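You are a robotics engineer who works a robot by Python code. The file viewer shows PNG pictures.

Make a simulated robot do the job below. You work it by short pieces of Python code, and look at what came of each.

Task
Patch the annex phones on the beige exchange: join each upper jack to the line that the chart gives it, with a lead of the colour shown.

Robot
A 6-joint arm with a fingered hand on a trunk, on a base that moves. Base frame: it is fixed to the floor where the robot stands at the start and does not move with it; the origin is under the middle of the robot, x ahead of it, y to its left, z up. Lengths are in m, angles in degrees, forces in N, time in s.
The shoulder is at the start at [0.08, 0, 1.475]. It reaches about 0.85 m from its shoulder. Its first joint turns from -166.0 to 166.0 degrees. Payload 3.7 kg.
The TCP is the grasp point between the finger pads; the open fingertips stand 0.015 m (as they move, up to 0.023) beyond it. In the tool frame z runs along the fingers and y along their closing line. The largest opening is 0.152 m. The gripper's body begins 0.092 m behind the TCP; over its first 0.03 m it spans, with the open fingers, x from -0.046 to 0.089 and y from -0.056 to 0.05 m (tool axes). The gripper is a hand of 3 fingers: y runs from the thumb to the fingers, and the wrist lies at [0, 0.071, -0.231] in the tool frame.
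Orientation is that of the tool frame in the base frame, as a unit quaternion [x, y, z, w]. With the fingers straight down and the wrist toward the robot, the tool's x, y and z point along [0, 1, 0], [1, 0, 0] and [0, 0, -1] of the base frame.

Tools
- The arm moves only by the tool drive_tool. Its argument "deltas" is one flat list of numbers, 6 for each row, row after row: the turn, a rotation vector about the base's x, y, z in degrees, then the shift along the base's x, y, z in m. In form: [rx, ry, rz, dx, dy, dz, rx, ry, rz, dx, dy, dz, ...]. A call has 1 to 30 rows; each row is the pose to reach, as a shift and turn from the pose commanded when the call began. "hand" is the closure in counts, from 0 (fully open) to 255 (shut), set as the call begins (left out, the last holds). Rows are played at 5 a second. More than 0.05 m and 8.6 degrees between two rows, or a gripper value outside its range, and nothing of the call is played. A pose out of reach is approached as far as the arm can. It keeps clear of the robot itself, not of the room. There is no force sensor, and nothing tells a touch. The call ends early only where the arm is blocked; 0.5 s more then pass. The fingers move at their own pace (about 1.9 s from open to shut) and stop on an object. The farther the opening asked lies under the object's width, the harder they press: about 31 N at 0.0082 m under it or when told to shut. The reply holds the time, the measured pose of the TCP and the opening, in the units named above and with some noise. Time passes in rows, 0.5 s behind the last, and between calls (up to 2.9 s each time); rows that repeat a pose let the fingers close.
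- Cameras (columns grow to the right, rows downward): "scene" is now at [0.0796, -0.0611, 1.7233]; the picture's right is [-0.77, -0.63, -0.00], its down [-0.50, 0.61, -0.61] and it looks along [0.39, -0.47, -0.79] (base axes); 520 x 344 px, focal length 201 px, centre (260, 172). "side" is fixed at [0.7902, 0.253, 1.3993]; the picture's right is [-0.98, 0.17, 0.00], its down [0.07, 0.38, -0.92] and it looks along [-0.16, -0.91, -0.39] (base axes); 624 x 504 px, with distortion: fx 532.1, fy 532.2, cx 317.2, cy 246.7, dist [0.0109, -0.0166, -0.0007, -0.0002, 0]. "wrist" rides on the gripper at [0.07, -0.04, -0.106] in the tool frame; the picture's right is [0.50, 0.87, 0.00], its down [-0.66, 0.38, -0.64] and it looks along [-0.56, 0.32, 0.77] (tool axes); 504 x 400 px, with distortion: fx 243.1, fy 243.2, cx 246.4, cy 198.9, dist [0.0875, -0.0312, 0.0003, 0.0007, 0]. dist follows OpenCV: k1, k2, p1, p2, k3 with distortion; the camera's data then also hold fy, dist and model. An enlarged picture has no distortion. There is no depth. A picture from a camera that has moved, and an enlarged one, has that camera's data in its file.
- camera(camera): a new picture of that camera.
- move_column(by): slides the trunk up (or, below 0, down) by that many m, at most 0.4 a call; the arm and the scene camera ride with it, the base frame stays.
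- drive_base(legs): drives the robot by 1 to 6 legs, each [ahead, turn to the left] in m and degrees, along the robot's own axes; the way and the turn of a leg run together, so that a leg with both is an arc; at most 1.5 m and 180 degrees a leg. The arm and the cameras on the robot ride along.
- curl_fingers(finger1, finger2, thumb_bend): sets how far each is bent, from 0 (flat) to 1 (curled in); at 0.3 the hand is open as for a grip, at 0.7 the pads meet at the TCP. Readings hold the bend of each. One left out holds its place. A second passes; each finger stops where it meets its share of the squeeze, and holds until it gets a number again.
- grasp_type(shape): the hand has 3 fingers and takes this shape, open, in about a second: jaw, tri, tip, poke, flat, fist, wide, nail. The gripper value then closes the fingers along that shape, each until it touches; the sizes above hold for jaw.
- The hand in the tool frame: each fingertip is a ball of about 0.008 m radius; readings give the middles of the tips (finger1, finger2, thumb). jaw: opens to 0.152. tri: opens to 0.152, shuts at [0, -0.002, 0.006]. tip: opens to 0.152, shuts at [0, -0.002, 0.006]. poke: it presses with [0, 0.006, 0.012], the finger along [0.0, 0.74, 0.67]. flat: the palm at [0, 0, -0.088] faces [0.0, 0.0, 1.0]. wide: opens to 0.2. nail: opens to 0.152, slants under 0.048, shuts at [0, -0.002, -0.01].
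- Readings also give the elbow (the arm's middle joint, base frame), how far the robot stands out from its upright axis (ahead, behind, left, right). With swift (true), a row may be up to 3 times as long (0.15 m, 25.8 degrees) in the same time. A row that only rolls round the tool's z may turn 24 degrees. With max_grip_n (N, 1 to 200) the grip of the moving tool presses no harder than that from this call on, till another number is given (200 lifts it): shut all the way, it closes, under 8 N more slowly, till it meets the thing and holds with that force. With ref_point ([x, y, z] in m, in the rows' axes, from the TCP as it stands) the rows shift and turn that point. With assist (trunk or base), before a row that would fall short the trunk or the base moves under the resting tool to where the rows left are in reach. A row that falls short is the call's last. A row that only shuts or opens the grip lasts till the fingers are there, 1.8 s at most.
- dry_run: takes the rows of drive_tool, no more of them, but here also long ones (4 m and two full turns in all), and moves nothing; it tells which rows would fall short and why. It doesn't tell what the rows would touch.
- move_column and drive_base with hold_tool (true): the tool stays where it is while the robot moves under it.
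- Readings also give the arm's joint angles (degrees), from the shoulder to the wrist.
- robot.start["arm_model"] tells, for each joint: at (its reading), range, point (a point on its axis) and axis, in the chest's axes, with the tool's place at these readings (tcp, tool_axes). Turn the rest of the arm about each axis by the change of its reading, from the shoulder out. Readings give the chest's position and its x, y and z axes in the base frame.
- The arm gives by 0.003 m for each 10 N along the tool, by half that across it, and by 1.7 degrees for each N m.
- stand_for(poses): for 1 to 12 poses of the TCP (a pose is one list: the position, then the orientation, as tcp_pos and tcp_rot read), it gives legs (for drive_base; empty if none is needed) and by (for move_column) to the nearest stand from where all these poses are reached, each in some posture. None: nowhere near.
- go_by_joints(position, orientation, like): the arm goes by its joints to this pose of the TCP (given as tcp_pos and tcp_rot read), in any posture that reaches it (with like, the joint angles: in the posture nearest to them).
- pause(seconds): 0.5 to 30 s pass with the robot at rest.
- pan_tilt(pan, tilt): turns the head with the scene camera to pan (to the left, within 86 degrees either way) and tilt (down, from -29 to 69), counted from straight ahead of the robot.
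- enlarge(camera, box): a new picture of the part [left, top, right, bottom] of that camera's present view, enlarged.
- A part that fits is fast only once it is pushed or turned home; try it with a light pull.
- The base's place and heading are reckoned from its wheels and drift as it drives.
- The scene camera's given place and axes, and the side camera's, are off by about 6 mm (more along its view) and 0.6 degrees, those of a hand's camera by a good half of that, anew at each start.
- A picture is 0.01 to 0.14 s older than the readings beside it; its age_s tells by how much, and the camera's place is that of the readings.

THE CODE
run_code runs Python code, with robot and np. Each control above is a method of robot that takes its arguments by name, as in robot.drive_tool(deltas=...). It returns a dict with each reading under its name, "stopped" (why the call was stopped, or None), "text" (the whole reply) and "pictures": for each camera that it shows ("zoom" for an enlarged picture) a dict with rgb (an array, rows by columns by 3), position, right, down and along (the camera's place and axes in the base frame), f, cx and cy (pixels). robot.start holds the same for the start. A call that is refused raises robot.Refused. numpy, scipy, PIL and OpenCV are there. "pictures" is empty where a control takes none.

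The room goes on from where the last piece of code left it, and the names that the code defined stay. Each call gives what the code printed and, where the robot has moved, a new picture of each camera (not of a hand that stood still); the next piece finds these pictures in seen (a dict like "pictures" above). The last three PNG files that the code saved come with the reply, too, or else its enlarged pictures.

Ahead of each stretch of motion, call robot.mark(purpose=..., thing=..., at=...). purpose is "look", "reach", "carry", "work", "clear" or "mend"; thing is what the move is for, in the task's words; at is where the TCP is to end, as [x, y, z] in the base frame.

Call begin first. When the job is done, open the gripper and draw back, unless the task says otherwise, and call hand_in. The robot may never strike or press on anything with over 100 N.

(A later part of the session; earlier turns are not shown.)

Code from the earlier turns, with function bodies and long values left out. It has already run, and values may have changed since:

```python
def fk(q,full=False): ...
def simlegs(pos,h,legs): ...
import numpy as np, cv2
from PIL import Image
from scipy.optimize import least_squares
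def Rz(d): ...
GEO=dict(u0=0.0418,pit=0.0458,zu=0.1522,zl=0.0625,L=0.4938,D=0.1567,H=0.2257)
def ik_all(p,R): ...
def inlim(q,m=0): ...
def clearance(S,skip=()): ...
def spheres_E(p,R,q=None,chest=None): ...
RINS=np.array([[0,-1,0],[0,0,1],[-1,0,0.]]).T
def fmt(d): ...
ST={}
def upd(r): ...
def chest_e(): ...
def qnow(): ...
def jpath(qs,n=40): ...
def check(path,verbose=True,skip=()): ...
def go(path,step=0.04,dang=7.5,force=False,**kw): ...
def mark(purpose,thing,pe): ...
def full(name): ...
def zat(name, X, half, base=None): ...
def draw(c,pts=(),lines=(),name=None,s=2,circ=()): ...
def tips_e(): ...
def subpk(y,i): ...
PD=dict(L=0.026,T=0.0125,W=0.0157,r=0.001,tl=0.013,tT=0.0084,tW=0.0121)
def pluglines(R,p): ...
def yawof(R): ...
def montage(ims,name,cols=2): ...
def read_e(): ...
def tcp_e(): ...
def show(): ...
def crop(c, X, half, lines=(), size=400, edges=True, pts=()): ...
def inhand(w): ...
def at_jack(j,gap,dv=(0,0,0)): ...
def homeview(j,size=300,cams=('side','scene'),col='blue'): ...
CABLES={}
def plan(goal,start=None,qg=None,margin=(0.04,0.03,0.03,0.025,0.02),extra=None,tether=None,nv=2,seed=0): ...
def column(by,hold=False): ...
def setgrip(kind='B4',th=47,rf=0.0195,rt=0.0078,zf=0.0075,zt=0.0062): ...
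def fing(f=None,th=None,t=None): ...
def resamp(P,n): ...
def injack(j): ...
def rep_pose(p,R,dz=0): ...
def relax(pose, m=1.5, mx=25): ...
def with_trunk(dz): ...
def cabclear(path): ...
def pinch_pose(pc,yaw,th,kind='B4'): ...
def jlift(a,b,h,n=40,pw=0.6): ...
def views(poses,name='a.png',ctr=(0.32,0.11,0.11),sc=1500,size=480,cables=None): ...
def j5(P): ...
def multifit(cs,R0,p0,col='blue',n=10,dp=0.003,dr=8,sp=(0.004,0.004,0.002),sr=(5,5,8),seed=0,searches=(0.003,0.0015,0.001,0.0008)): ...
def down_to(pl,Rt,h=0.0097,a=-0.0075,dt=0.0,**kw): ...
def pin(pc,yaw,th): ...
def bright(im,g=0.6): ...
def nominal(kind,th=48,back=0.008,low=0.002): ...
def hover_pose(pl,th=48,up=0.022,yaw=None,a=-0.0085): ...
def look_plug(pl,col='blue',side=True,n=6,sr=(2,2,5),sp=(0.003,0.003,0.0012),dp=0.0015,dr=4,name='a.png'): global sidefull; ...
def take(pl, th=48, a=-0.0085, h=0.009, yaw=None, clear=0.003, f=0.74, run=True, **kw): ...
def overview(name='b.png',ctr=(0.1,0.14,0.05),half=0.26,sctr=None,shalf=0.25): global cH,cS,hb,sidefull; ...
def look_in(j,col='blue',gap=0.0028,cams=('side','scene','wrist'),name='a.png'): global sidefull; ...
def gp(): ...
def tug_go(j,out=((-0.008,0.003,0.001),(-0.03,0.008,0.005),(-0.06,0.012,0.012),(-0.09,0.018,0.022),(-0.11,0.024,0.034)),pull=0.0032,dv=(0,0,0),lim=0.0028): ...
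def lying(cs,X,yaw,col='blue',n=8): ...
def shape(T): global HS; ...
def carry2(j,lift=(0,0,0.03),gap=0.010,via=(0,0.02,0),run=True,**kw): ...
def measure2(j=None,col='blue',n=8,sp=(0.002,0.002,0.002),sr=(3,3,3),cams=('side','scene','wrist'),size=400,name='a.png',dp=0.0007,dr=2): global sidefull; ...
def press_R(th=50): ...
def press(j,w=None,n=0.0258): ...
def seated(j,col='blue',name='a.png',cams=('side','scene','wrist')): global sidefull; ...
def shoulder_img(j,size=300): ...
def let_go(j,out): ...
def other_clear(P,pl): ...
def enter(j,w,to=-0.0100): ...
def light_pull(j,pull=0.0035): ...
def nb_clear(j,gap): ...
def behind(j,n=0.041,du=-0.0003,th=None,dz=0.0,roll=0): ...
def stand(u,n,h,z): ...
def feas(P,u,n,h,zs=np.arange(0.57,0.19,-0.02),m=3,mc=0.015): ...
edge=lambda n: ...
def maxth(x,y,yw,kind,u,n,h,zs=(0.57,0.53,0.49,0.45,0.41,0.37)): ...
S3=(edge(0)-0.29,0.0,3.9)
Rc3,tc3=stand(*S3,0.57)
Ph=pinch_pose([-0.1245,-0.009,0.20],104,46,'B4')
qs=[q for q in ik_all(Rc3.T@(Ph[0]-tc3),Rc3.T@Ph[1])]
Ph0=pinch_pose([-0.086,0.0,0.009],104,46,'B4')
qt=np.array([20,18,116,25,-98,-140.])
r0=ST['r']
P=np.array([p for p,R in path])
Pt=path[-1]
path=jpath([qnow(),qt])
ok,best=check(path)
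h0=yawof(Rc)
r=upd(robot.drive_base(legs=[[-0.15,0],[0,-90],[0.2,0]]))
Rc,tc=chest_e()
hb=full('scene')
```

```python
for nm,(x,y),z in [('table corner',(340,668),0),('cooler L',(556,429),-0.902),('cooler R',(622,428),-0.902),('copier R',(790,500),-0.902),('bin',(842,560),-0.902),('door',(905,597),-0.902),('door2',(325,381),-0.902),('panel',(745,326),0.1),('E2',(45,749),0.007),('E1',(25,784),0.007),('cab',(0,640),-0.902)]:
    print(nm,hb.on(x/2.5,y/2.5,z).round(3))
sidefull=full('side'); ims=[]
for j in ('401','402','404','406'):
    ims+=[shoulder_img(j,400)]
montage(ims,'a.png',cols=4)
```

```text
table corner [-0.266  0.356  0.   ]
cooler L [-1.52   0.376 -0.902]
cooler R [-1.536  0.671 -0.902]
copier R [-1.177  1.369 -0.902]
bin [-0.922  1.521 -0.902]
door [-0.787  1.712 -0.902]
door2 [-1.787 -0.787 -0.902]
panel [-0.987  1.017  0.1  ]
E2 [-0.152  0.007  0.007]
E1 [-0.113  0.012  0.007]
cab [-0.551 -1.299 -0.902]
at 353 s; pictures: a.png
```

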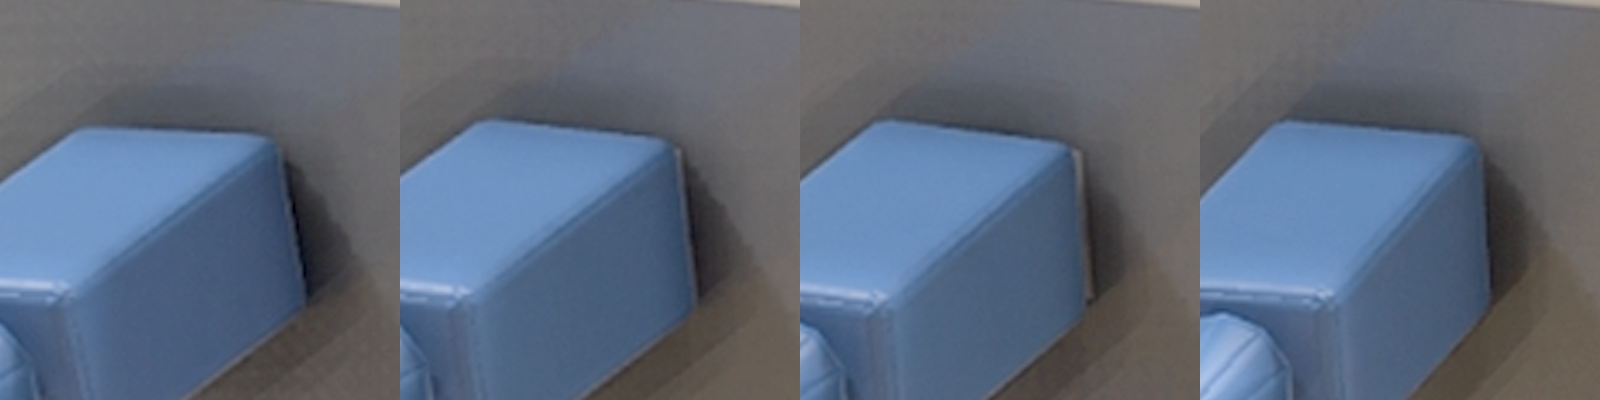

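```python
def reframe(A,B):
    # A: points as now reckoned, B: where they truly are (plan view)
    A=np.array(A)[:,:2]; B=np.array(B)[:,:2]; a=A-A.mean(0); b=B-B.mean(0)
    dy=np.degrees(np.arctan2((a[:,0]*b[:,1]-a[:,1]*b[:,0]).sum(),(a*b).sum())); R=Rz(dy); t=np.r_[B.mean(0),0]-R@np.r_[A.mean(0),0]
    ST['Rbe']=R@ST['Rbe']; ST['tbe']=R@ST['tbe']+t; ST['cmd']=read_e(); print('reframe',round(dy,2),'res',(np.c_[A,0*A[:,0]]@R.T+t)[:,:2]-B)
reframe([[-0.266,0.356],[-0.152,0.007],[-0.113,0.012]],[[-0.247,0.335],[-0.1245,-0.009],[-0.086,0.0005]])
Rc,tc=chest_e(); h=yawof(Rc); print(tc,h)
def legs_for(x): return [[x[0],0],[0.47*np.radians(-86.1-h),-86.1-h],[x[1],0],[0.08*np.pi/2,90]]
sol=least_squares(lambda x:simlegs(tc[:2],h,legs_for(x))[0]-[-0.635,-0.008],[0.3,0.2]); legs=[[round(float(a),3),round(float(b),1)] for a,b in legs_for(sol.x)]
print(legs,[simlegs(tc[:2],h,legs[:k+1]) for k in range(4)])
```

```text
reframe 1.65 res [[-0.0011  0.0022]
 [ 0.0004  0.0006]
 [ 0.0007 -0.0028]]
[0.0512 0.8098 0.5651] -176.70477826413102
[[0.345, 0.0], [0.743, 90.6], [0.223, 0.0], [0.126, 90.0]] [(array([-0.2933,  0.79  ]), np.float64(-176.70477826413102)), (array([-0.735,  0.289]), np.float64(-86.10477826413103)), (array([-0.7199,  0.0665]), np.float64(-86.10477826413103)), (array([-0.6344, -0.0081]), np.float64(3.8952217358689722))]
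at 353 s; pictures: none, as the robot has not moved
```

```python
def sweep(legs,n=12):
    Rc,tc=chest_e(); h=yawof(Rc); pc,Rt=fk(qnow()); best={}
    for k in range(len(legs)):
        for s in np.linspace(0,1,n):
            p,hh=simlegs(tc[:2],h,legs[:k]+[[legs[k][0]*s,legs[k][1]*s]]); ch=(Rz(hh),np.r_[p,tc[2]])
            for kk,v in clearance(spheres_E(ch[0]@pc+ch[1],ch[0]@Rt,qnow(),ch)).items(): best[kk]=min(best.get(kk,9),v)
    print(fmt(best)); return best
best=sweep(legs); sweep(legs+[[0.12,0]])
if min(best.values())>0.05:
    r=upd(robot.drive_base(legs=legs)); ST['cmd']=read_e()
    Rc,tc=chest_e(); print(tc,yawof(Rc),r['time_s'],r['text'].splitlines()[-1])
    hb=full('scene'); Image.fromarray(hb.rgb).resize((1300,860),Image.BICUBIC).save('c.png')
```

```text
{'table': 203, 'exch': 86, 'chart': 656, 'plugs': 313}
{'table': 201, 'exch': -6, 'chart': 537, 'plugs': 198}
[-0.614  -0.0188  0.5654] 6.360297688283954 364.5 cut short: leg 2
at 364 s; pictures: scene, wrist, side, c.png
```

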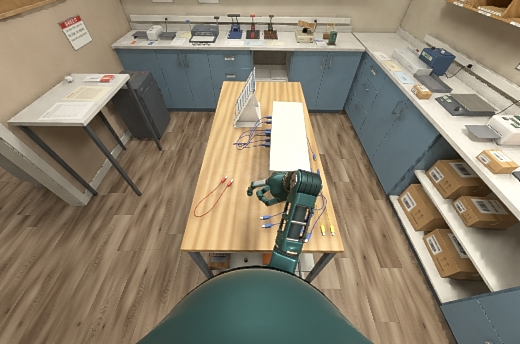

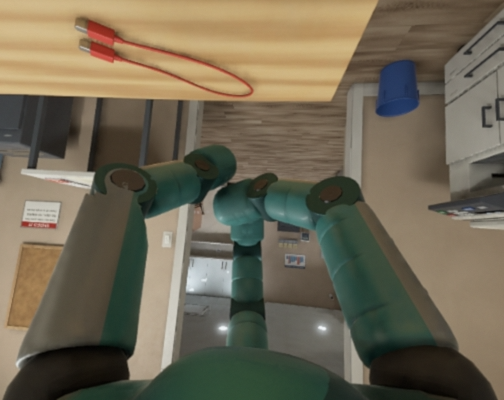

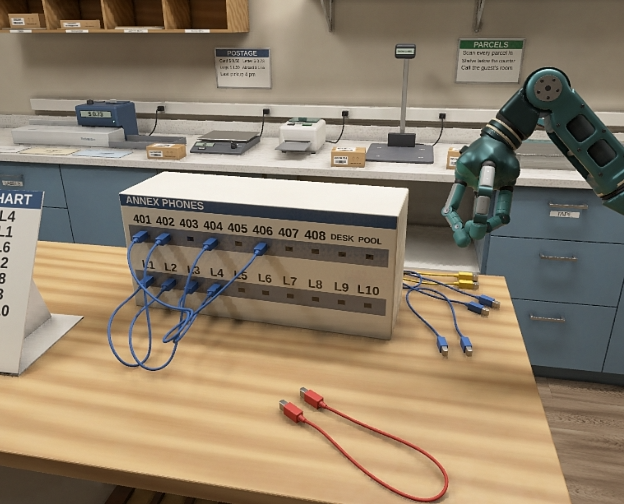

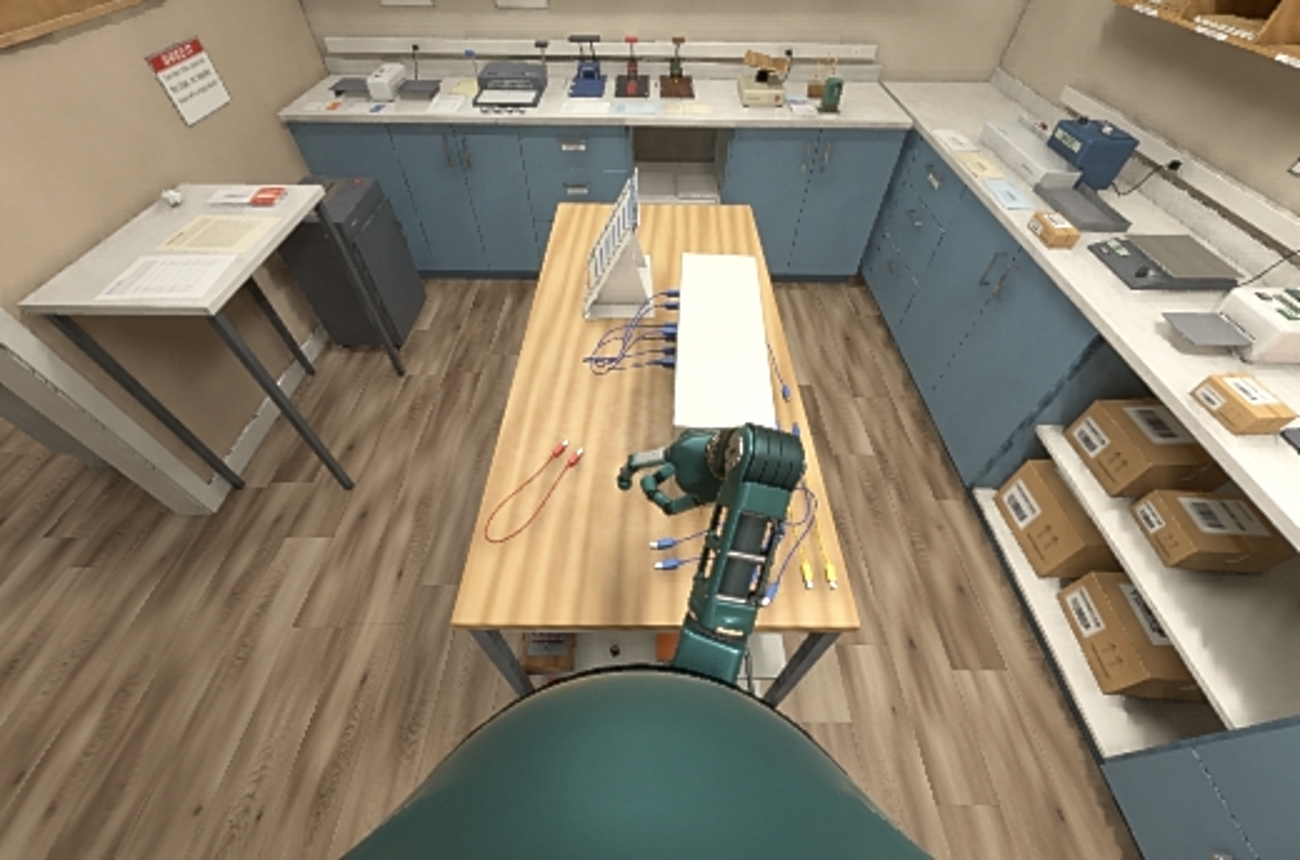

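```python
print(r['text'].splitlines()[-4:])
L_,D_,H_=GEO['L'],GEO['D'],GEO['H']
TOP=np.array([[0,0,H_],[L_,0,H_],[L_,-D_,H_],[0,-D_,H_]])
def top_edges(c,search):
    g=cv2.GaussianBlur(c.rgb.astype(np.float32),(0,0),0.8).min(2); out=[]; cen=TOP.mean(0)
    for i in range(4):
        a,b=TOP[i],TOP[(i+1)%4]
        for s in np.linspace(0.06,0.94,24 if i%2==0 else 12):
            X=a+(b-a)*s; uv=c.proj(np.array([X,X+(b-a)*0.01,cen])); e=uv[1]-uv[0]; e/=np.linalg.norm(e); nn=np.array([-e[1],e[0]])
            if nn@(uv[2]-uv[0])>0: nn=-nn
            pp=c.f/c.depth(X)[0]; t=np.arange(-search*pp-3,search*pp+3,0.5); P=uv[0]+t[:,None]*nn
            if P.min()<1 or P[:,0].max()>g.shape[1]-2 or P[:,1].max()>g.shape[0]-2: continue
            y=cv2.remap(g,(P[:,0]-0.5).astype(np.float32)[None],(P[:,1]-0.5).astype(np.float32)[None],cv2.INTER_LINEAR)[0]
            if y[:4].mean()<205: continue
            d=y[:-4]-y[4:]; d[np.r_[False,np.maximum.accumulate(y<190)[:-5]]]=0; k=int(np.argmax(d[1:-1]))+1
            if d[k]<15: continue
            out.append((X,uv[0]+(t[0]+0.5*(subpk(d,k)+2))*nn,nn,pp))
    return out
def top_fit(apply=True,searches=(0.04,0.01,0.004),name='a.png'):
    b=full('scene'); cs=[zat('scene',X,0.11,b) for X in ([0.07,-0.08,H_],[0.38,-0.08,H_])]; x=np.zeros(4); c0=chest_e()[1]
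    mv=lambda c,x:c.moved(Rz(np.degrees(x[2]))@c.R,Rz(np.degrees(x[2]))@(c.t-c0)+c0+[x[0],x[1],x[3]])
    for s_ in searches:
        Ed=[(c,[np.array(z) for z in zip(*top_edges(mv(c,x),s_))]) for c in cs]; Ed=[z for z in Ed if len(z[1])]
        f=lambda x:np.r_[np.concatenate([((mv(c,x).proj(X)-uv)*nn).sum(1)/pp/0.0007 for c,(X,uv,nn,pp) in Ed]),x[3]/0.001]
        x=least_squares(f,x,loss='soft_l1',x_scale=0.001).x; sol=least_squares(f,x,loss='cauchy',x_scale=0.001); x=sol.x
    print('top: n',len(sol.fun),'med',np.median(np.abs(sol.fun)).round(2),'shift mm',(x[[0,1,3]]*1e3).round(1),'yaw',np.degrees(x[2]).round(2))
    montage([draw(mv(c,x),lines=[(TOP[i],TOP[(i+1)%4]) for i in range(4)],s=1.5) for c in cs],name)
    if apply:
        R=Rz(np.degrees(x[2])); ST['Rbe']=R@ST['Rbe']; ST['tbe']=R@(ST['tbe']-c0)+c0+[x[0],x[1],0]; ST['cmd']=read_e()
    Rc,tc=chest_e(); print('chest',tc,round(yawof(Rc),2),'to edge',round(edge(tc[1])-tc[0],3))
top_fit(); hb=full('scene')
for nm,(x,y),z in [('table corner',(452,625),0),('table corner',(860,628),0),('E2',(668,565),0.007),('E1',(663,544),0.007)]:
    print(nm,hb.on(x/2.5,y/2.5,z).round(3))
sidefull=full('side'); draw(sidefull,circ=[(X,0.008) for X in tips_e()],name='c.png')
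```

```text
['chest position: [-0.0427, -0.1728, 1.4664]', 'chest axes: [[0.9265, -0.3763, -0.0001], [0.3763, 0.9265, 0.0002], [0.0, -0.0002, 1.0]]', 'head pan, tilt: [0.0, 50.0]', 'cut short: leg 2']
top: n 73 med 0.17 shift mm [ 1.1 19.8 -4.4] yaw -2.15
chest [-0.6129  0.001   0.5654] 4.21 to edge 0.389
table corner [-0.247  0.331  0.   ]
table corner [-0.203 -0.316  0.   ]
E2 [-0.123 -0.006  0.007]
E1 [-0.084  0.005  0.007]
at 364 s; pictures: a.png, c.png
```

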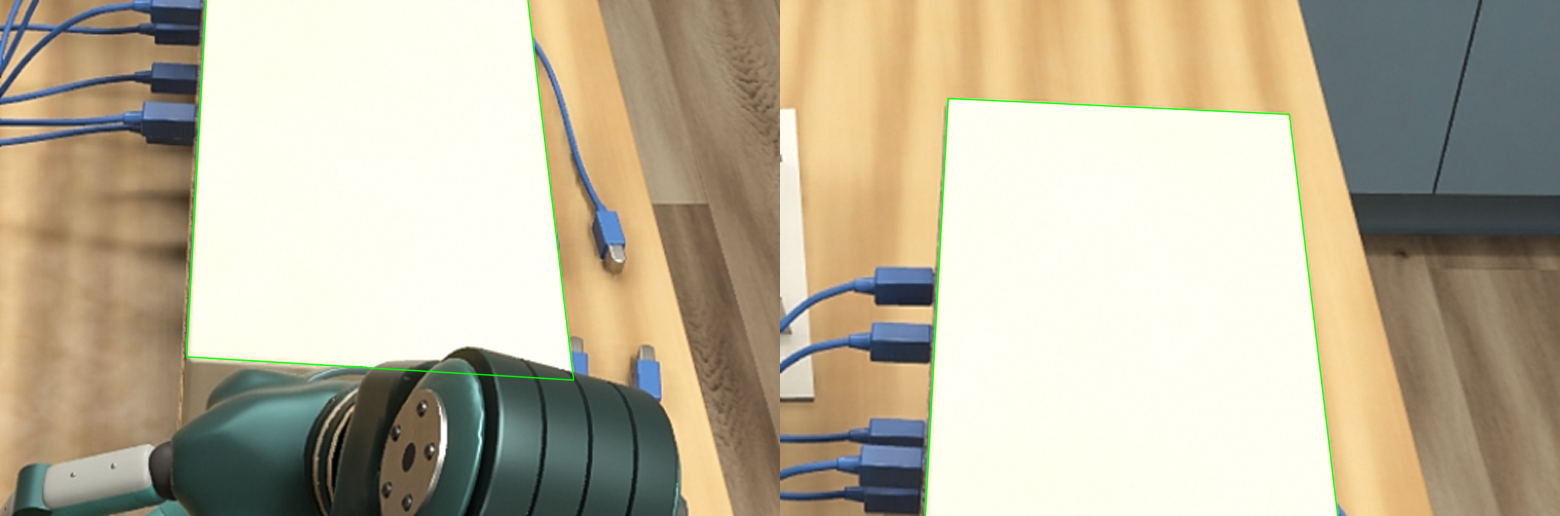

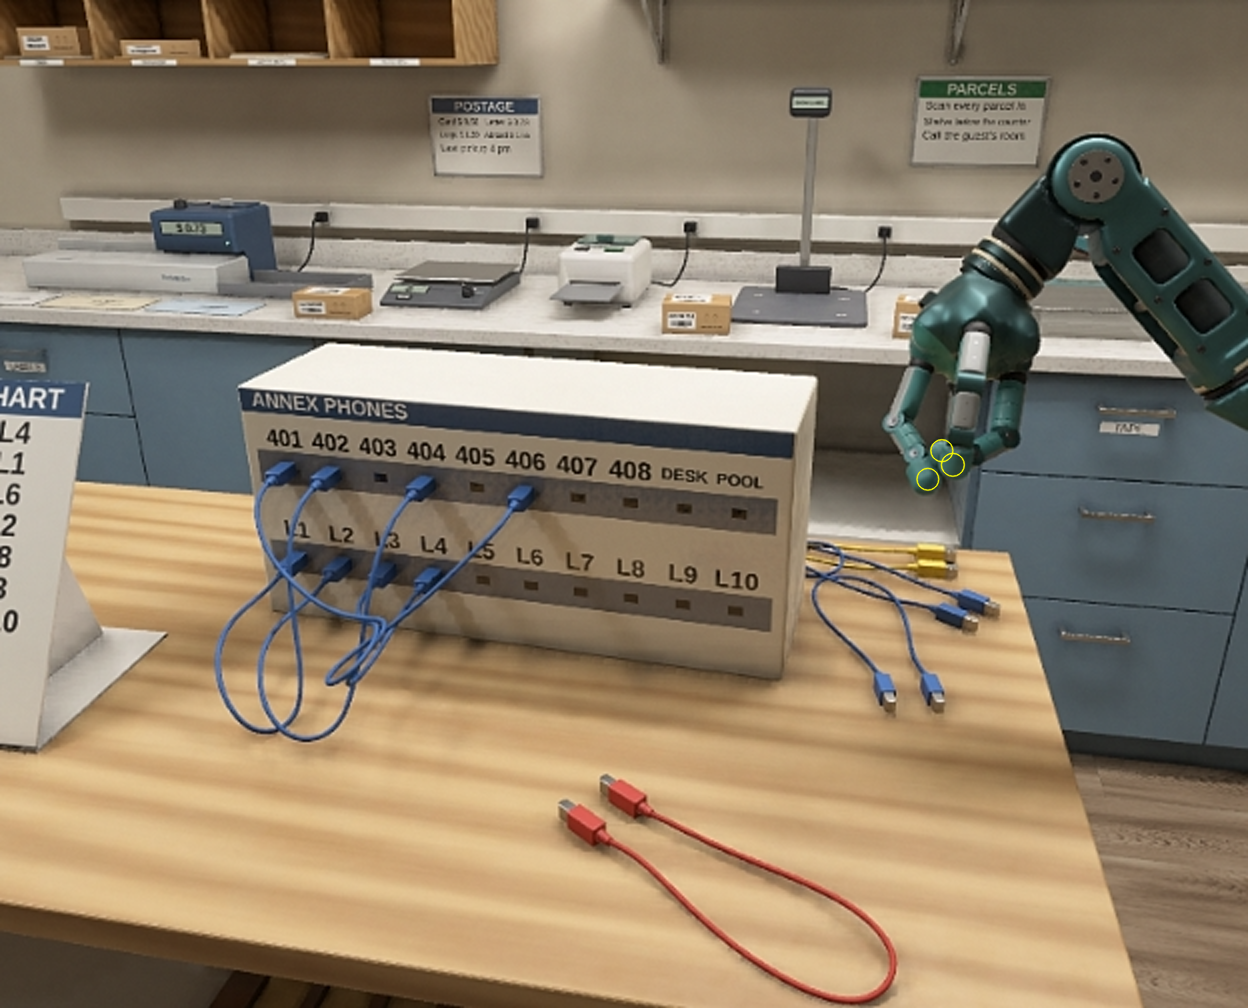

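```python
p0=read_e()
r=upd(robot.drive_base(legs=[[0.094,0]],hold_tool=True)); ST['cmd']=read_e(); print(r['text'].splitlines()[-2:],(read_e()[0]-p0[0]).round(4),qnow())
setgrip('B4',46)
fing(f=0.59,th=0.66); fing(t=0.82); print(ST['r']['bend'],ST['r']['fingertips'])
top_fit(searches=(0.015,0.006,0.004))
hb=full('scene'); sidefull=full('side')
cs=[zat('scene',[-0.1245,-0.009,0.007],0.03,hb),zat('side',[-0.1245,-0.009,0.007],0.03,sidefull)]
wE2=multifit(cs[1:],Rz(104),np.array([-0.1245,-0.009,PD['W']/2]),'blue',sp=(0.01,0.01,1e-5),sr=(0.01,0.01,15)); print(wE2[1],yawof(wE2[0]))
montage([crop(c,wE2[1],0.03,pluglines(*wE2)) for c in cs],'a.png')
cH=zat('scene',[-0.03,-0.16,0.0],0.16,hb); Image.fromarray(cH.rgb).resize((1300,860),Image.BICUBIC).save('c.png')
```

```text
['chest axes: [[0.9261, -0.3772, -0.0001], [0.3772, 0.9261, 0.0001], [0.0, -0.0001, 1.0]]', 'head pan, tilt: [0.0, 50.0]'] [ 0.0039 -0.0013  0.0009] [  27.3    6.1  134.    30.1 -105.7 -141.4]
[0.59, 0.81, 0.66] [[0.0245, 0.0144, 0.0063], [0.008, -0.005, -0.0117], [0.0001, -0.0168, 0.005]]
top: n 73 med 0.32 shift mm [ 0.1 -0.3 -5.6] yaw 0.03
chest [-0.5159  0.0077  0.5644] 4.18 to edge 0.292
score 56.6 plug: n [75] inl 69 med 0.83 rot [-0.   0.   1.1] shift mm [-2.56  1.51  0.  ]
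[-0.1245 -0.0074  0.0072] 104.1012824559407
at 370 s; pictures: scene, wrist, side, a.png, c.png
```

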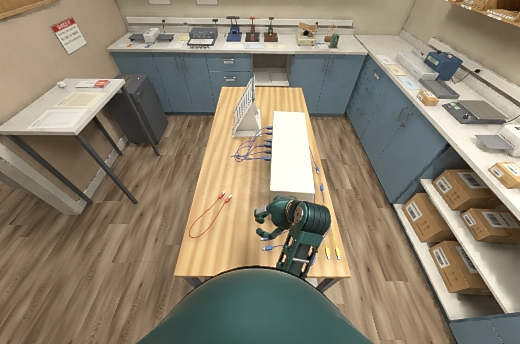

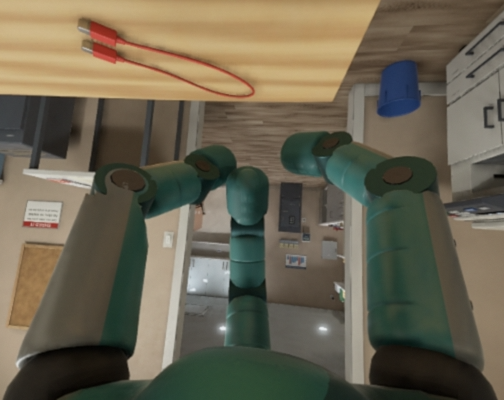

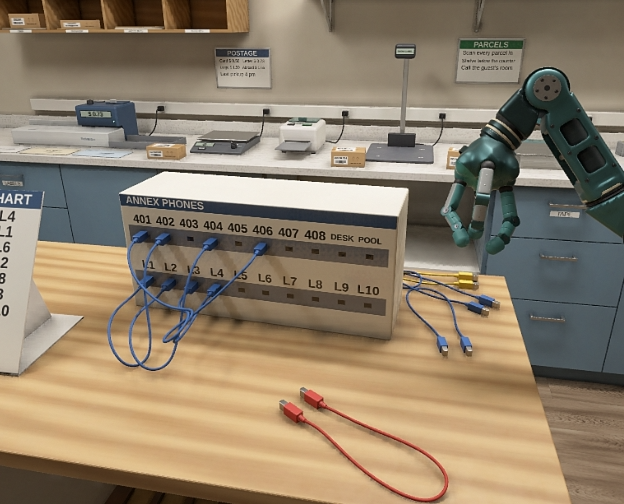

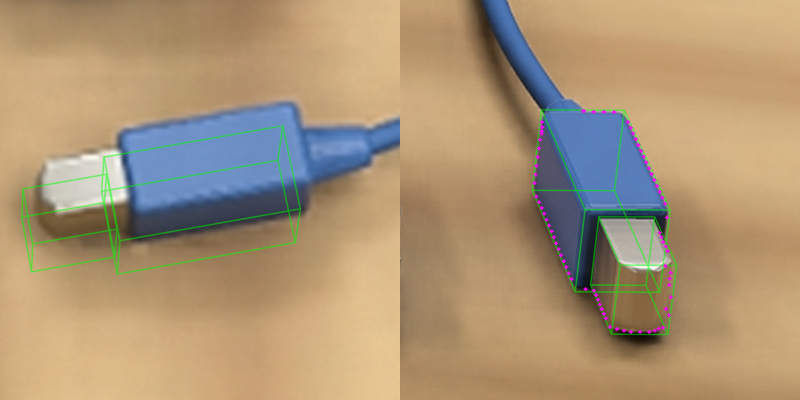

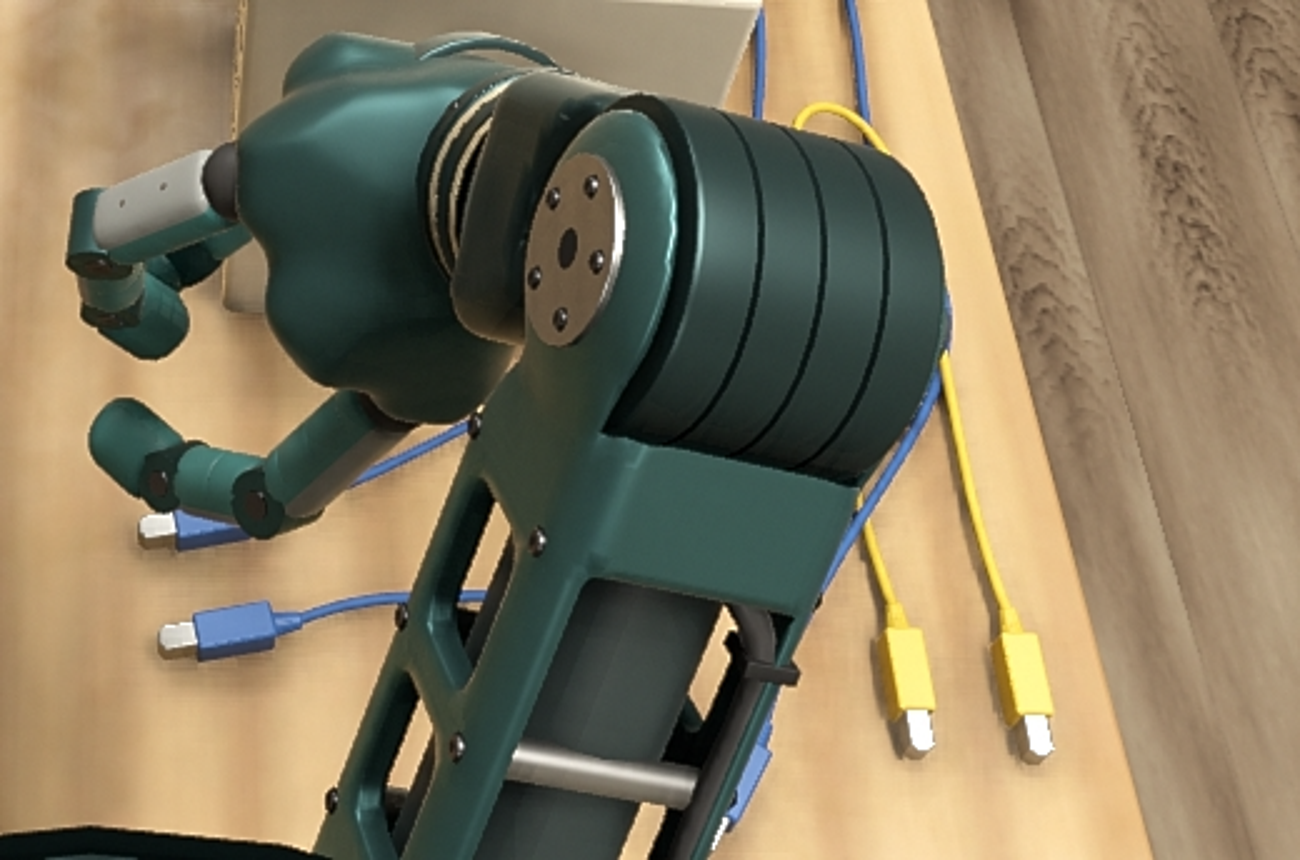

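```python
pE2=(Rz(104),np.array([-0.1245,-0.009,PD['W']/2])); pE1=(Rz(104),np.array([-0.086,0.0005,PD['W']/2]))
setgrip('B4',46)
for yw in (104,98):
  for th in (46,49):
    P=pinch_pose(pE2[1]+[0.002,-0.008,0.001],yw,th,'B4'); print(yw,th,rep_pose(*P),other_clear(P,pE1))
Hv=hover_pose(pE2,47)
path=plan(Hv); ok,best=check(path)
if ok and min(best.values())>0.008:
    mark('reach','blue lead for 408 and L5',Hv[0]-[0,0,0.022]); go(path); fing(th=0.70); show()
    cw=zat('wrist',pE2[1],0.04); w=multifit([cw],*pE2,sp=(0.005,0.005,0.002),sr=(1,1,6),dp=0.003,dr=3); print(w[1],yawof(w[0]))
    sidefull=full('side'); cs=zat('side',pE2[1]+[0,0,0.015],0.04,sidefull)
    montage([crop(cw,w[1],0.035,pluglines(*w),size=500),draw(cs,circ=[(X,0.008) for X in tips_e()],lines=pluglines(*w),s=1)],'a.png')
```

```text
104 46 ('OK', [32, 10, 83, 28, -85, -169], [-4, 46, 629, 289, 313]) (np.float64(3.0), 38, np.float64(-5.2), 35)
104 49 ('OK', [34, 12, 79, 31, -85, -170], [-4, 45, 629, 290, 315]) (np.float64(2.9), 38, np.float64(-6.3), 35)
98 46 ('OK', [33, 8, 86, 28, -83, -164], [-4, 56, 634, 300, 323]) (np.float64(5.8), 38, np.float64(-2.3), 35)
98 49 ('OK', [35, 9, 83, 30, -84, -166], [-4, 56, 634, 302, 325]) (np.float64(5.7), 38, np.float64(-3.2), 35)
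plan len 0.19 clear(table,exch,chart,plugs,cables) [ 17.  43. 626. 272. 287.] mid [ 51.  44. 627. 272. 287.] tcp lo [-0.11 -0.02  0.04] hi [-0.11  0.03  0.22]
ok qmin [  28.    6.   86.   29. -106. -168.] qmax [  33.   11.  133.   31.  -89. -142.] end [  33.   11.   86.   29.  -89. -168.] jump 0.8 {'table': 17, 'exch': 43, 'chart': 626, 'plugs': 272}
ok qmin [  28.    6.   86.   29. -106. -168.] qmax [  33.   11.  133.   31.  -89. -142.] end [  33.   11.   86.   29.  -89. -168.] jump 0.8 {'table': 17, 'exch': 43, 'chart': 626, 'plugs': 272}
t 372.0 cmd [-0.1126 -0.02    0.0375] read-cmd mm [-2.   2.3  1. ] 0.3 q [  32.8   10.9   86.    29.2  -89.  -167.3] bend [0.59, 0.82, 0.7] tips [[0.0245, 0.0144, 0.0063], [0.0097, -0.0063, -0.0124], [0.0002, -0.0085, 0.0061]]
score 57.2 plug: n [64] inl 63 med 0.33 rot [-0.1  0.5 -2.8] shift mm [-7.68  0.17 -3.51]
[-0.1199 -0.0111  0.0066] 103.54789357414846
at 372 s; pictures: scene, wrist, side, a.png
```

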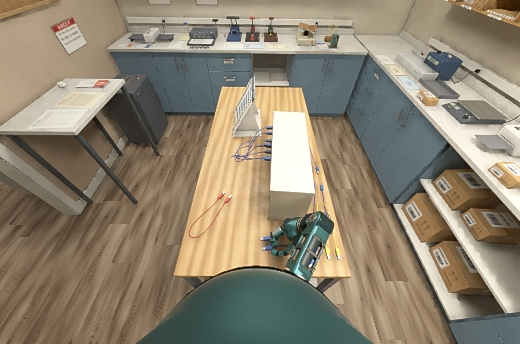

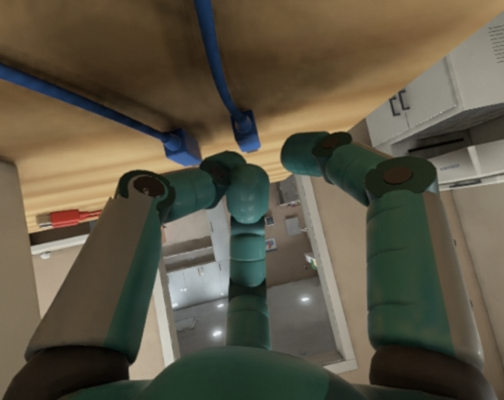

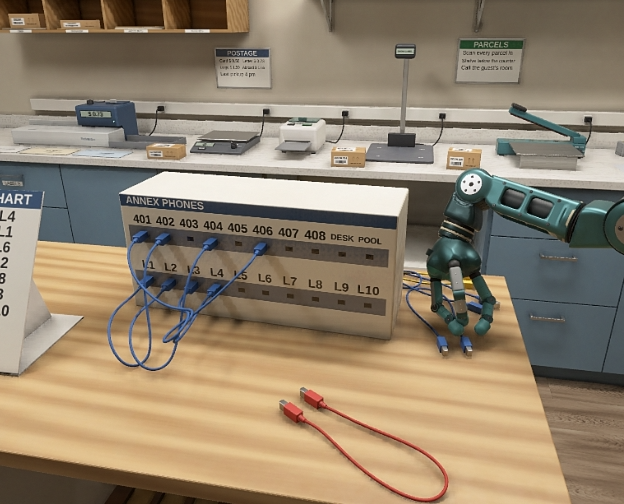

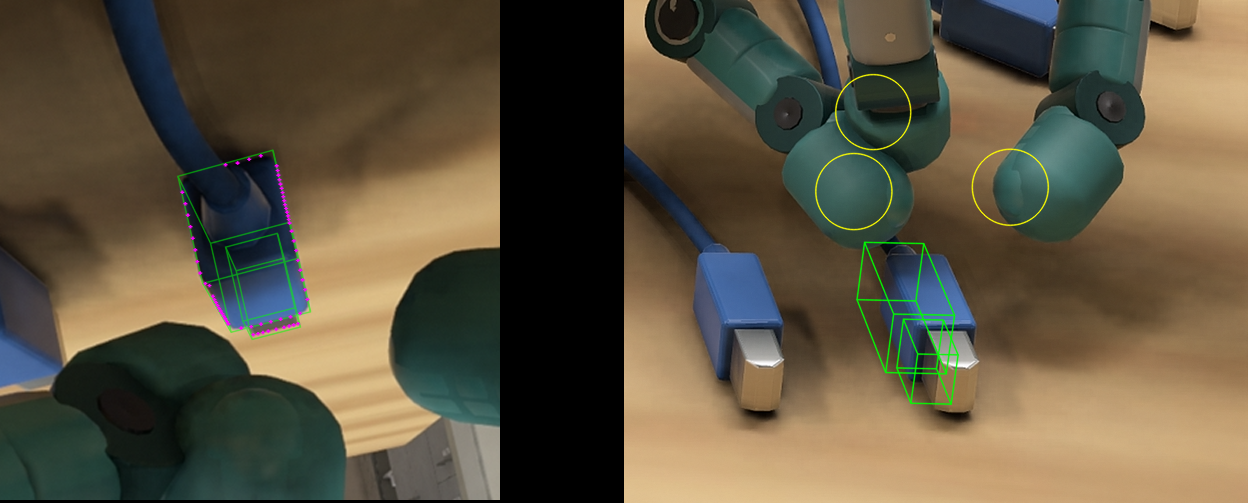

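```python
def sync(pl,col='blue',flat=False,name='a.png',n=8):
    # the plug as the side camera and as the wrist camera see it: the difference goes into the hand's place
    global sidefull
    sidefull=full('side'); cs=zat('side',pl[1],0.03,sidefull)
    ws=multifit([cs],*pl,col=col,sp=(0.005,0.005,1e-5),sr=(0.01,0.01,6),n=n,dp=0.0015,dr=3); im=crop(cs,ws[1],0.03,pluglines(*ws))
    cw=zat('wrist',ws[1],0.04); w=multifit([cw],*ws,col=col,sp=(0.005,0.005,0.002),sr=(1,1,3),n=n,dp=0.003,dr=2)
    d=ws[1]-w[1]; print('side',ws[1],round(yawof(ws[0]),1),'wrist',w[1],round(yawof(w[0]),1),'d mm',(d*1e3).round(1))
    montage([im,crop(cw,w[1],0.03,pluglines(*w))],name); return ws,w,d
def shift_hand(d):
    p,R=tcp_e(); ST['cmd']=(p+d,R); ST['tbe']=ST['tbe']+(p+d-read_e()[0])
ws,w,d=sync(pE2)
if np.linalg.norm(d-[-0.0046,0.003,0.0006])<0.003:
    shift_hand(d); pl=(Rz(yawof(w[0])),ws[1])
    rows=take(pl,th=47,h=0.008,a=-0.008,yaw=101,run=False); print(rep_pose(*rows[-1]))
    take(pl,th=47,h=0.008,a=-0.008,yaw=101)
    w=measure2(None,cams=('side','wrist'),name='b.png')
```

```text
score 52.7 plug: n [73] inl 67 med 0.91 rot [-0.   0.  -2.2] shift mm [-0.61  1.47  0.  ]
score 57.4 plug: n [65] inl 64 med 0.31 rot [-0.1  0.5 -2.1] shift mm [-9.13  0.56 -3.52]
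side [-0.1244 -0.0074  0.0072] 104.1 wrist [-0.1199 -0.011   0.0066] 103.6 d mm [-4.5  3.7  0.5]
ok qmin [  32.   10.   83.   29.  -88. -167.] qmax [  33.   10.   87.   29.  -84. -165.] end [  33.   10.   83.   29.  -84. -167.] jump 1.8 {'table': -1, 'exch': 47, 'chart': 630, 'plugs': 287}
('OK', [33, 10, 83, 29, -84, -167], [-1, 50, 632, 292, 317])
ok qmin [  32.   10.   83.   29.  -88. -167.] qmax [  33.   10.   87.   29.  -84. -165.] end [  33.   10.   83.   29.  -84. -167.] jump 1.8 {'table': -1, 'exch': 47, 'chart': 630, 'plugs': 287}
lag mm [ 2.3 -2.7 -0.4] rot [ 0.1  0.  -0. ] tips [[0.0243, 0.0135, 0.0059], [0.0097, -0.0063, -0.0124], [0.0003, -0.0082, 0.0058]]
balls (a,t,height) mm  left [-9.5 18.4  7.4] right [ -8.3 -13.9   8. ] tucked [-25.3  -6.3  16.7]
bend [0.63, 0.82, 0.7] [[0.0158, 0.0092, 0.0087], [0.0097, -0.0063, -0.0124], [-0.0005, -0.0088, 0.0071]]
tips apart 24.3
score 35.7 plug: n [43, 15] inl 39 med 0.74 rot [ 0.5 -1.5 -5. ] shift mm [-2.69 -0.49 -2.17]
   pinch in plug [[-4.8, 12.7, 1.9], [-4.4, -11.6, 2.1]]
at 375 s; pictures: scene, wrist, side, a.png, b.png
```

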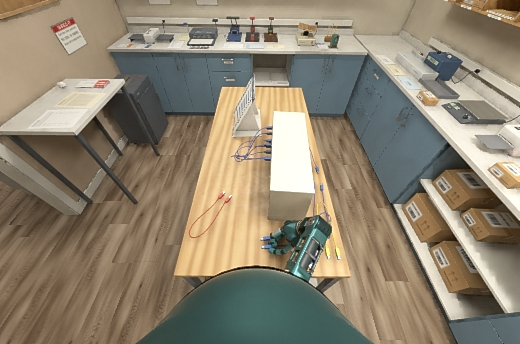

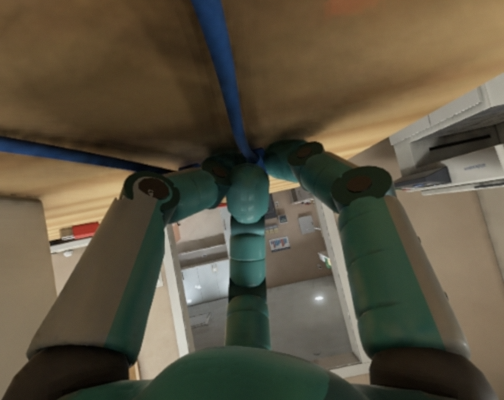

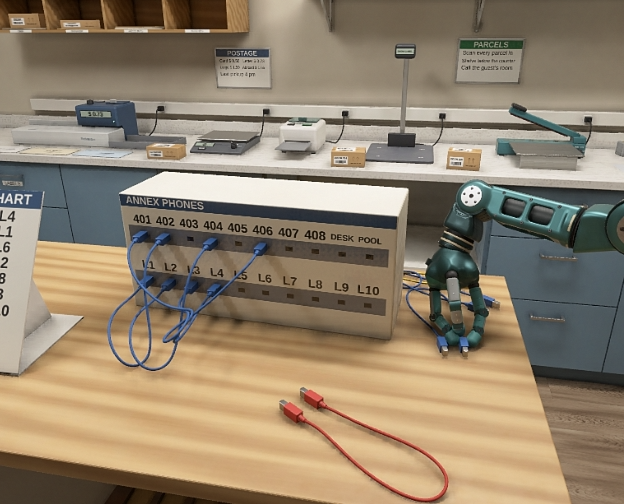

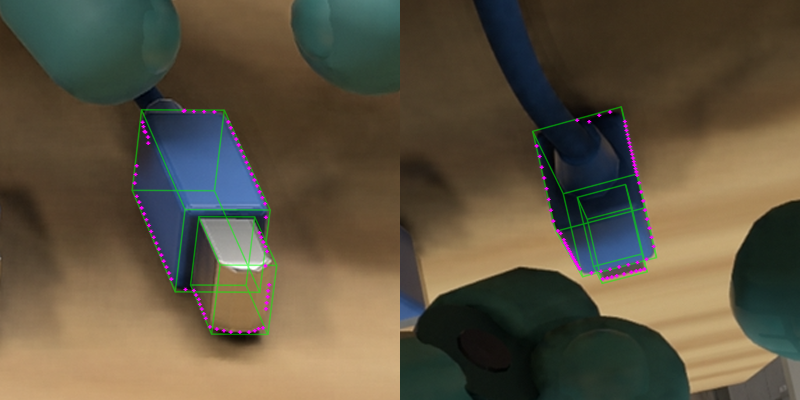

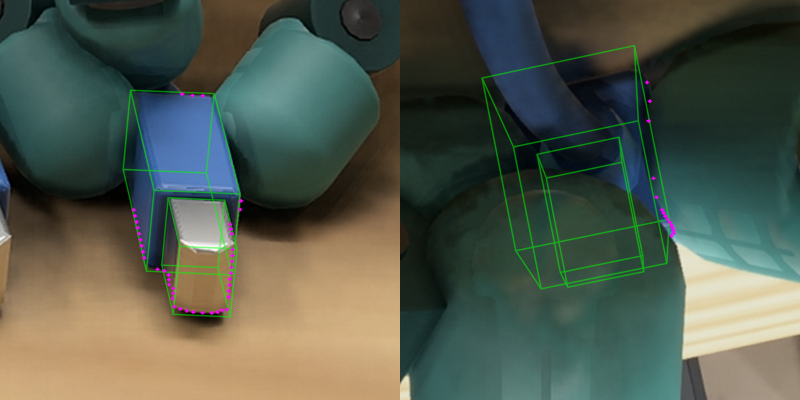

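```python
inhand((Rz(102),np.array([-0.1232,-0.0076,PD['W']/2])))
hb=full('scene'); sidefull=full('side')
cH=zat('scene',[0.3,0.11,0.07],0.11,hb); cS=zat('side',[0.32,0.11,0.07],0.11,sidefull)
def gridded(c,s,step=50):
    im=cv2.resize(c.rgb,None,fx=s,fy=s,interpolation=cv2.INTER_CUBIC).copy()
    for x in range(0,c.rgb.shape[1],step):
        cv2.line(im,(int(x*s),0),(int(x*s),8),(255,0,0),1); cv2.putText(im,str(x),(int(x*s)+2,20),0,0.45,(255,0,0),1)
    for y in range(0,c.rgb.shape[0],step):
        cv2.line(im,(0,int(y*s)),(8,int(y*s)),(255,0,0),1); cv2.putText(im,str(y),(10,int(y*s)+5),0,0.45,(255,0,0),1)
    return im
Image.fromarray(gridded(cH,2)).save('a.png'); Image.fromarray(gridded(cS,2)).save('b.png')
```

```text
at 375 s; pictures: a.png, b.png
```

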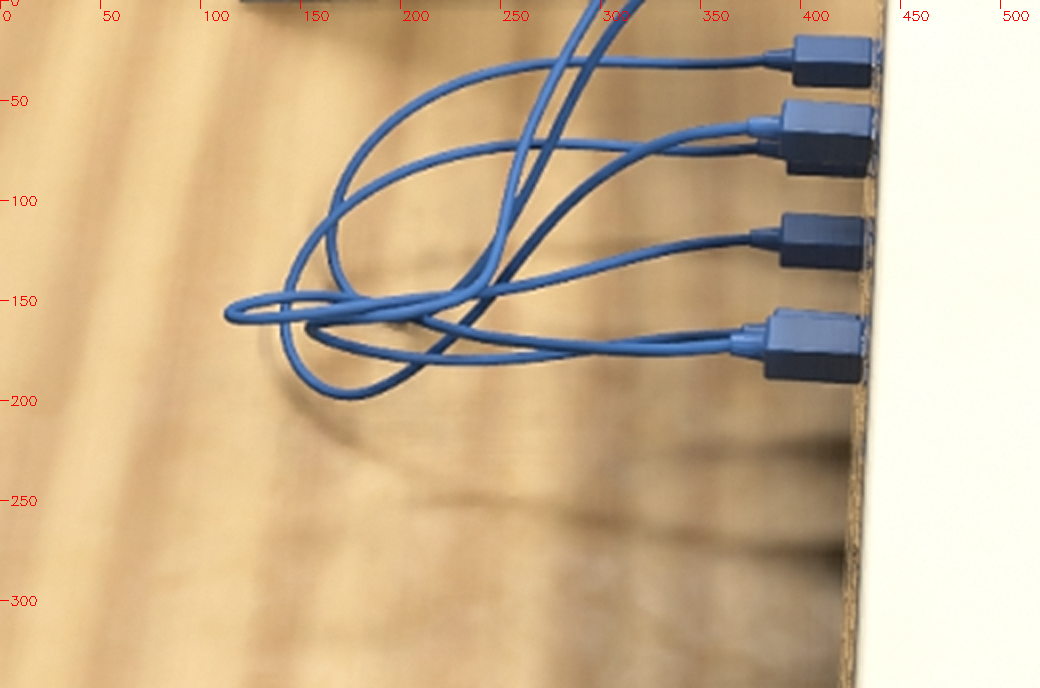

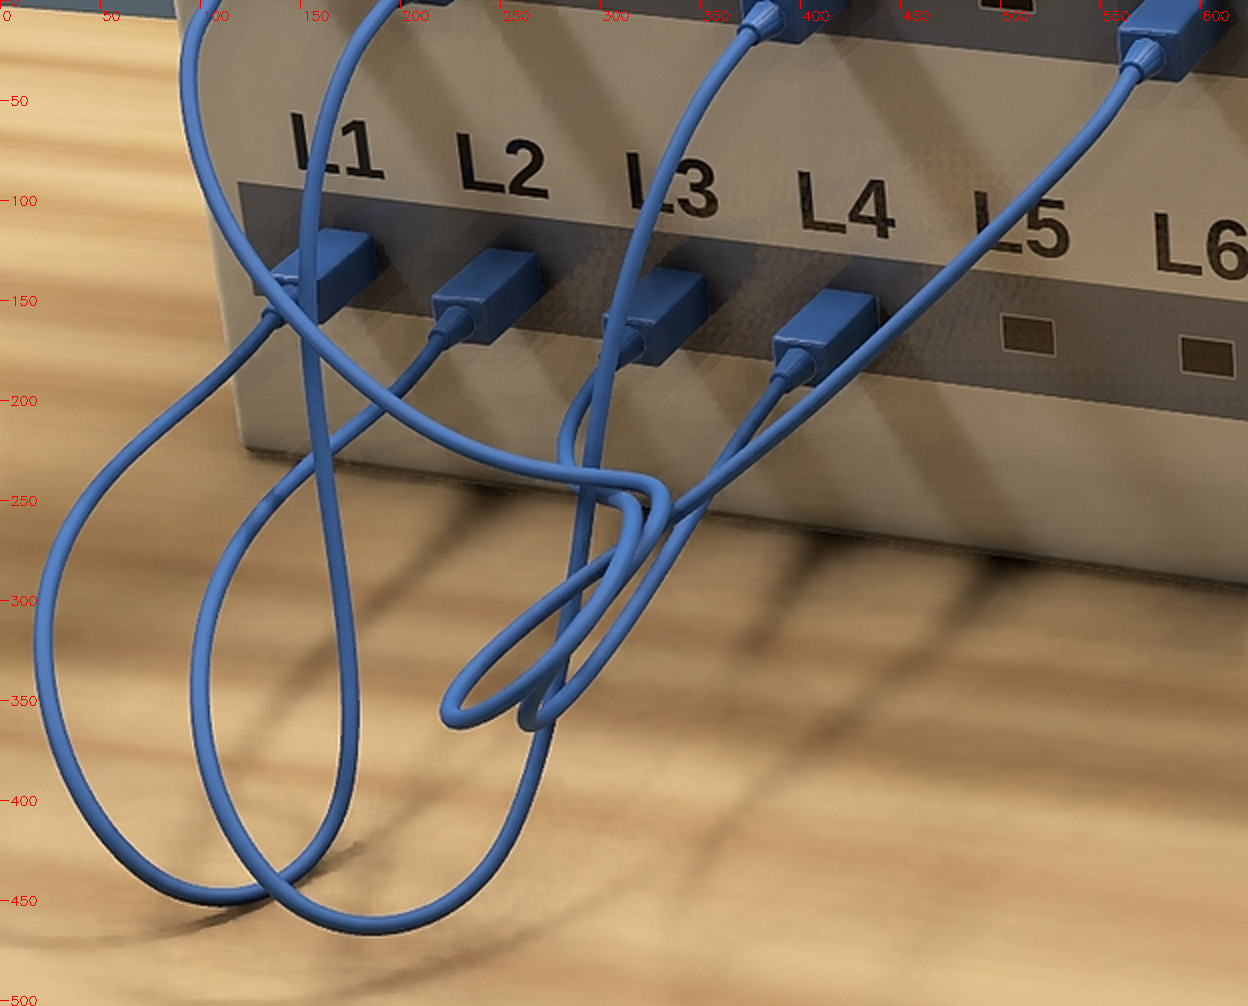

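```python
def tri2(c1,tr1,c2,tr2,n=20):
    A=resamp(tr1,n); B=resamp(tr2,150); RB=[c2.ray(*b) for b in B]; D=np.zeros((n,len(B))); X=np.zeros((n,len(B),3))
    for i,a in enumerate(A):
        o,d=c1.ray(*a)
        for k,(o2,d2) in enumerate(RB):
            M=np.stack([d,-d2],1); t=np.linalg.lstsq(M,o2-o,rcond=None)[0]; X[i,k]=o+d*t[0]; D[i,k]=np.linalg.norm(M@t-(o2-o))
    C=D.copy(); bk=np.zeros(D.shape,int)
    for i in range(1,n):
        for k in range(len(B)): j=int(np.argmin(C[i-1,:k+1])); C[i,k]+=C[i-1,j]; bk[i,k]=j
    k=int(np.argmin(C[-1])); out=[]
    for i in range(n-1,-1,-1): out.append((X[i,k],D[i,k])); k=bk[i,k]
    print('gap mm',np.round([o[1]*1e3 for o in out[::-1]]).astype(int)); return np.array([o[0] for o in out[::-1]])
sD=tri2(cS,[(568,37),(545,70),(500,115),(450,160),(400,203),(350,247),(310,274),(270,301),(240,330),(224,355)],cH,[(366,172),(320,175),(270,172),(230,165),(205,157),(175,150),(145,148),(115,156)],12)
sC=tri2(cS,[(390,190),(370,222),(340,265),(315,305),(290,340),(268,362)],cH,[(366,167),(320,171),(280,177),(240,180),(200,178),(170,172),(155,164)],8)
print(sD.round(3)); print(sC.round(3))
CABLES.clear(); CABLES['D']=resamp(sD,30); CABLES['C']=resamp(sC,24)
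ST['RI']=RINS
r0=ST['r']; ST['r']=with_trunk(0.385-chest_e()[1][2])
for gap,dv in [(0.022,(-0.135,0,0.022)),(0.022,(-0.1,0,0.01)),(0.022,(-0.07,0,0.005)),(0.015,(-0.04,0,0.0)),(0.005,(0,0,0)),(-0.0127,(0,0,0))]:
    print(gap,dv,rep_pose(*at_jack('L5',gap,dv)))
views([at_jack('L5',0.005)],ctr=(0.22,0.11,0.11))
ST['r']=r0
```

```text
gap mm [0 2 3 2 2 1 0 0 0 0 0 0]
gap mm [0 0 0 0 0 0 2 2]
[[0.216 0.058 0.161]
 [0.216 0.087 0.158]
 [0.23  0.089 0.143]
 [0.244 0.091 0.128]
 [0.259 0.092 0.113]
 [0.275 0.094 0.099]
 [0.287 0.102 0.087]
 [0.295 0.119 0.081]
 [0.303 0.136 0.078]
 [0.311 0.152 0.074]
 [0.323 0.161 0.064]
 [0.311 0.199 0.073]]
[[0.31  0.053 0.072]
 [0.309 0.071 0.069]
 [0.313 0.083 0.061]
 [0.315 0.095 0.055]
 [0.315 0.111 0.051]
 [0.306 0.142 0.058]
 [0.312 0.149 0.049]
 [0.322 0.151 0.038]]
0.022 (-0.135, 0, 0.022) ('OK', [-22, 20, 86, -46, -59, 100], [12, 46, 420, 90, 93])
0.022 (-0.1, 0, 0.01) ('OK', [-20, 26, 75, 133, 53, -76], [19, 46, 384, 72, 74])
0.022 (-0.07, 0, 0.005) ('OK', [-18, 31, 64, 130, 49, -72], [15, 46, 354, 60, 56])
0.015 (-0.04, 0, 0.0) ('OK', [-16, 38, 51, 127, 43, -67], [10, 39, 324, 55, 38])
0.005 (0, 0, 0) ('OK', [-14, 52, 23, 112, 34, -49], [10, 29, 285, 30, 13])
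-0.0127 (0, 0, 0) ('OK', [-12, 48, 30, 118, 34, -57], [10, 11, 287, 30, 25])
at 375 s; pictures: a.png
```

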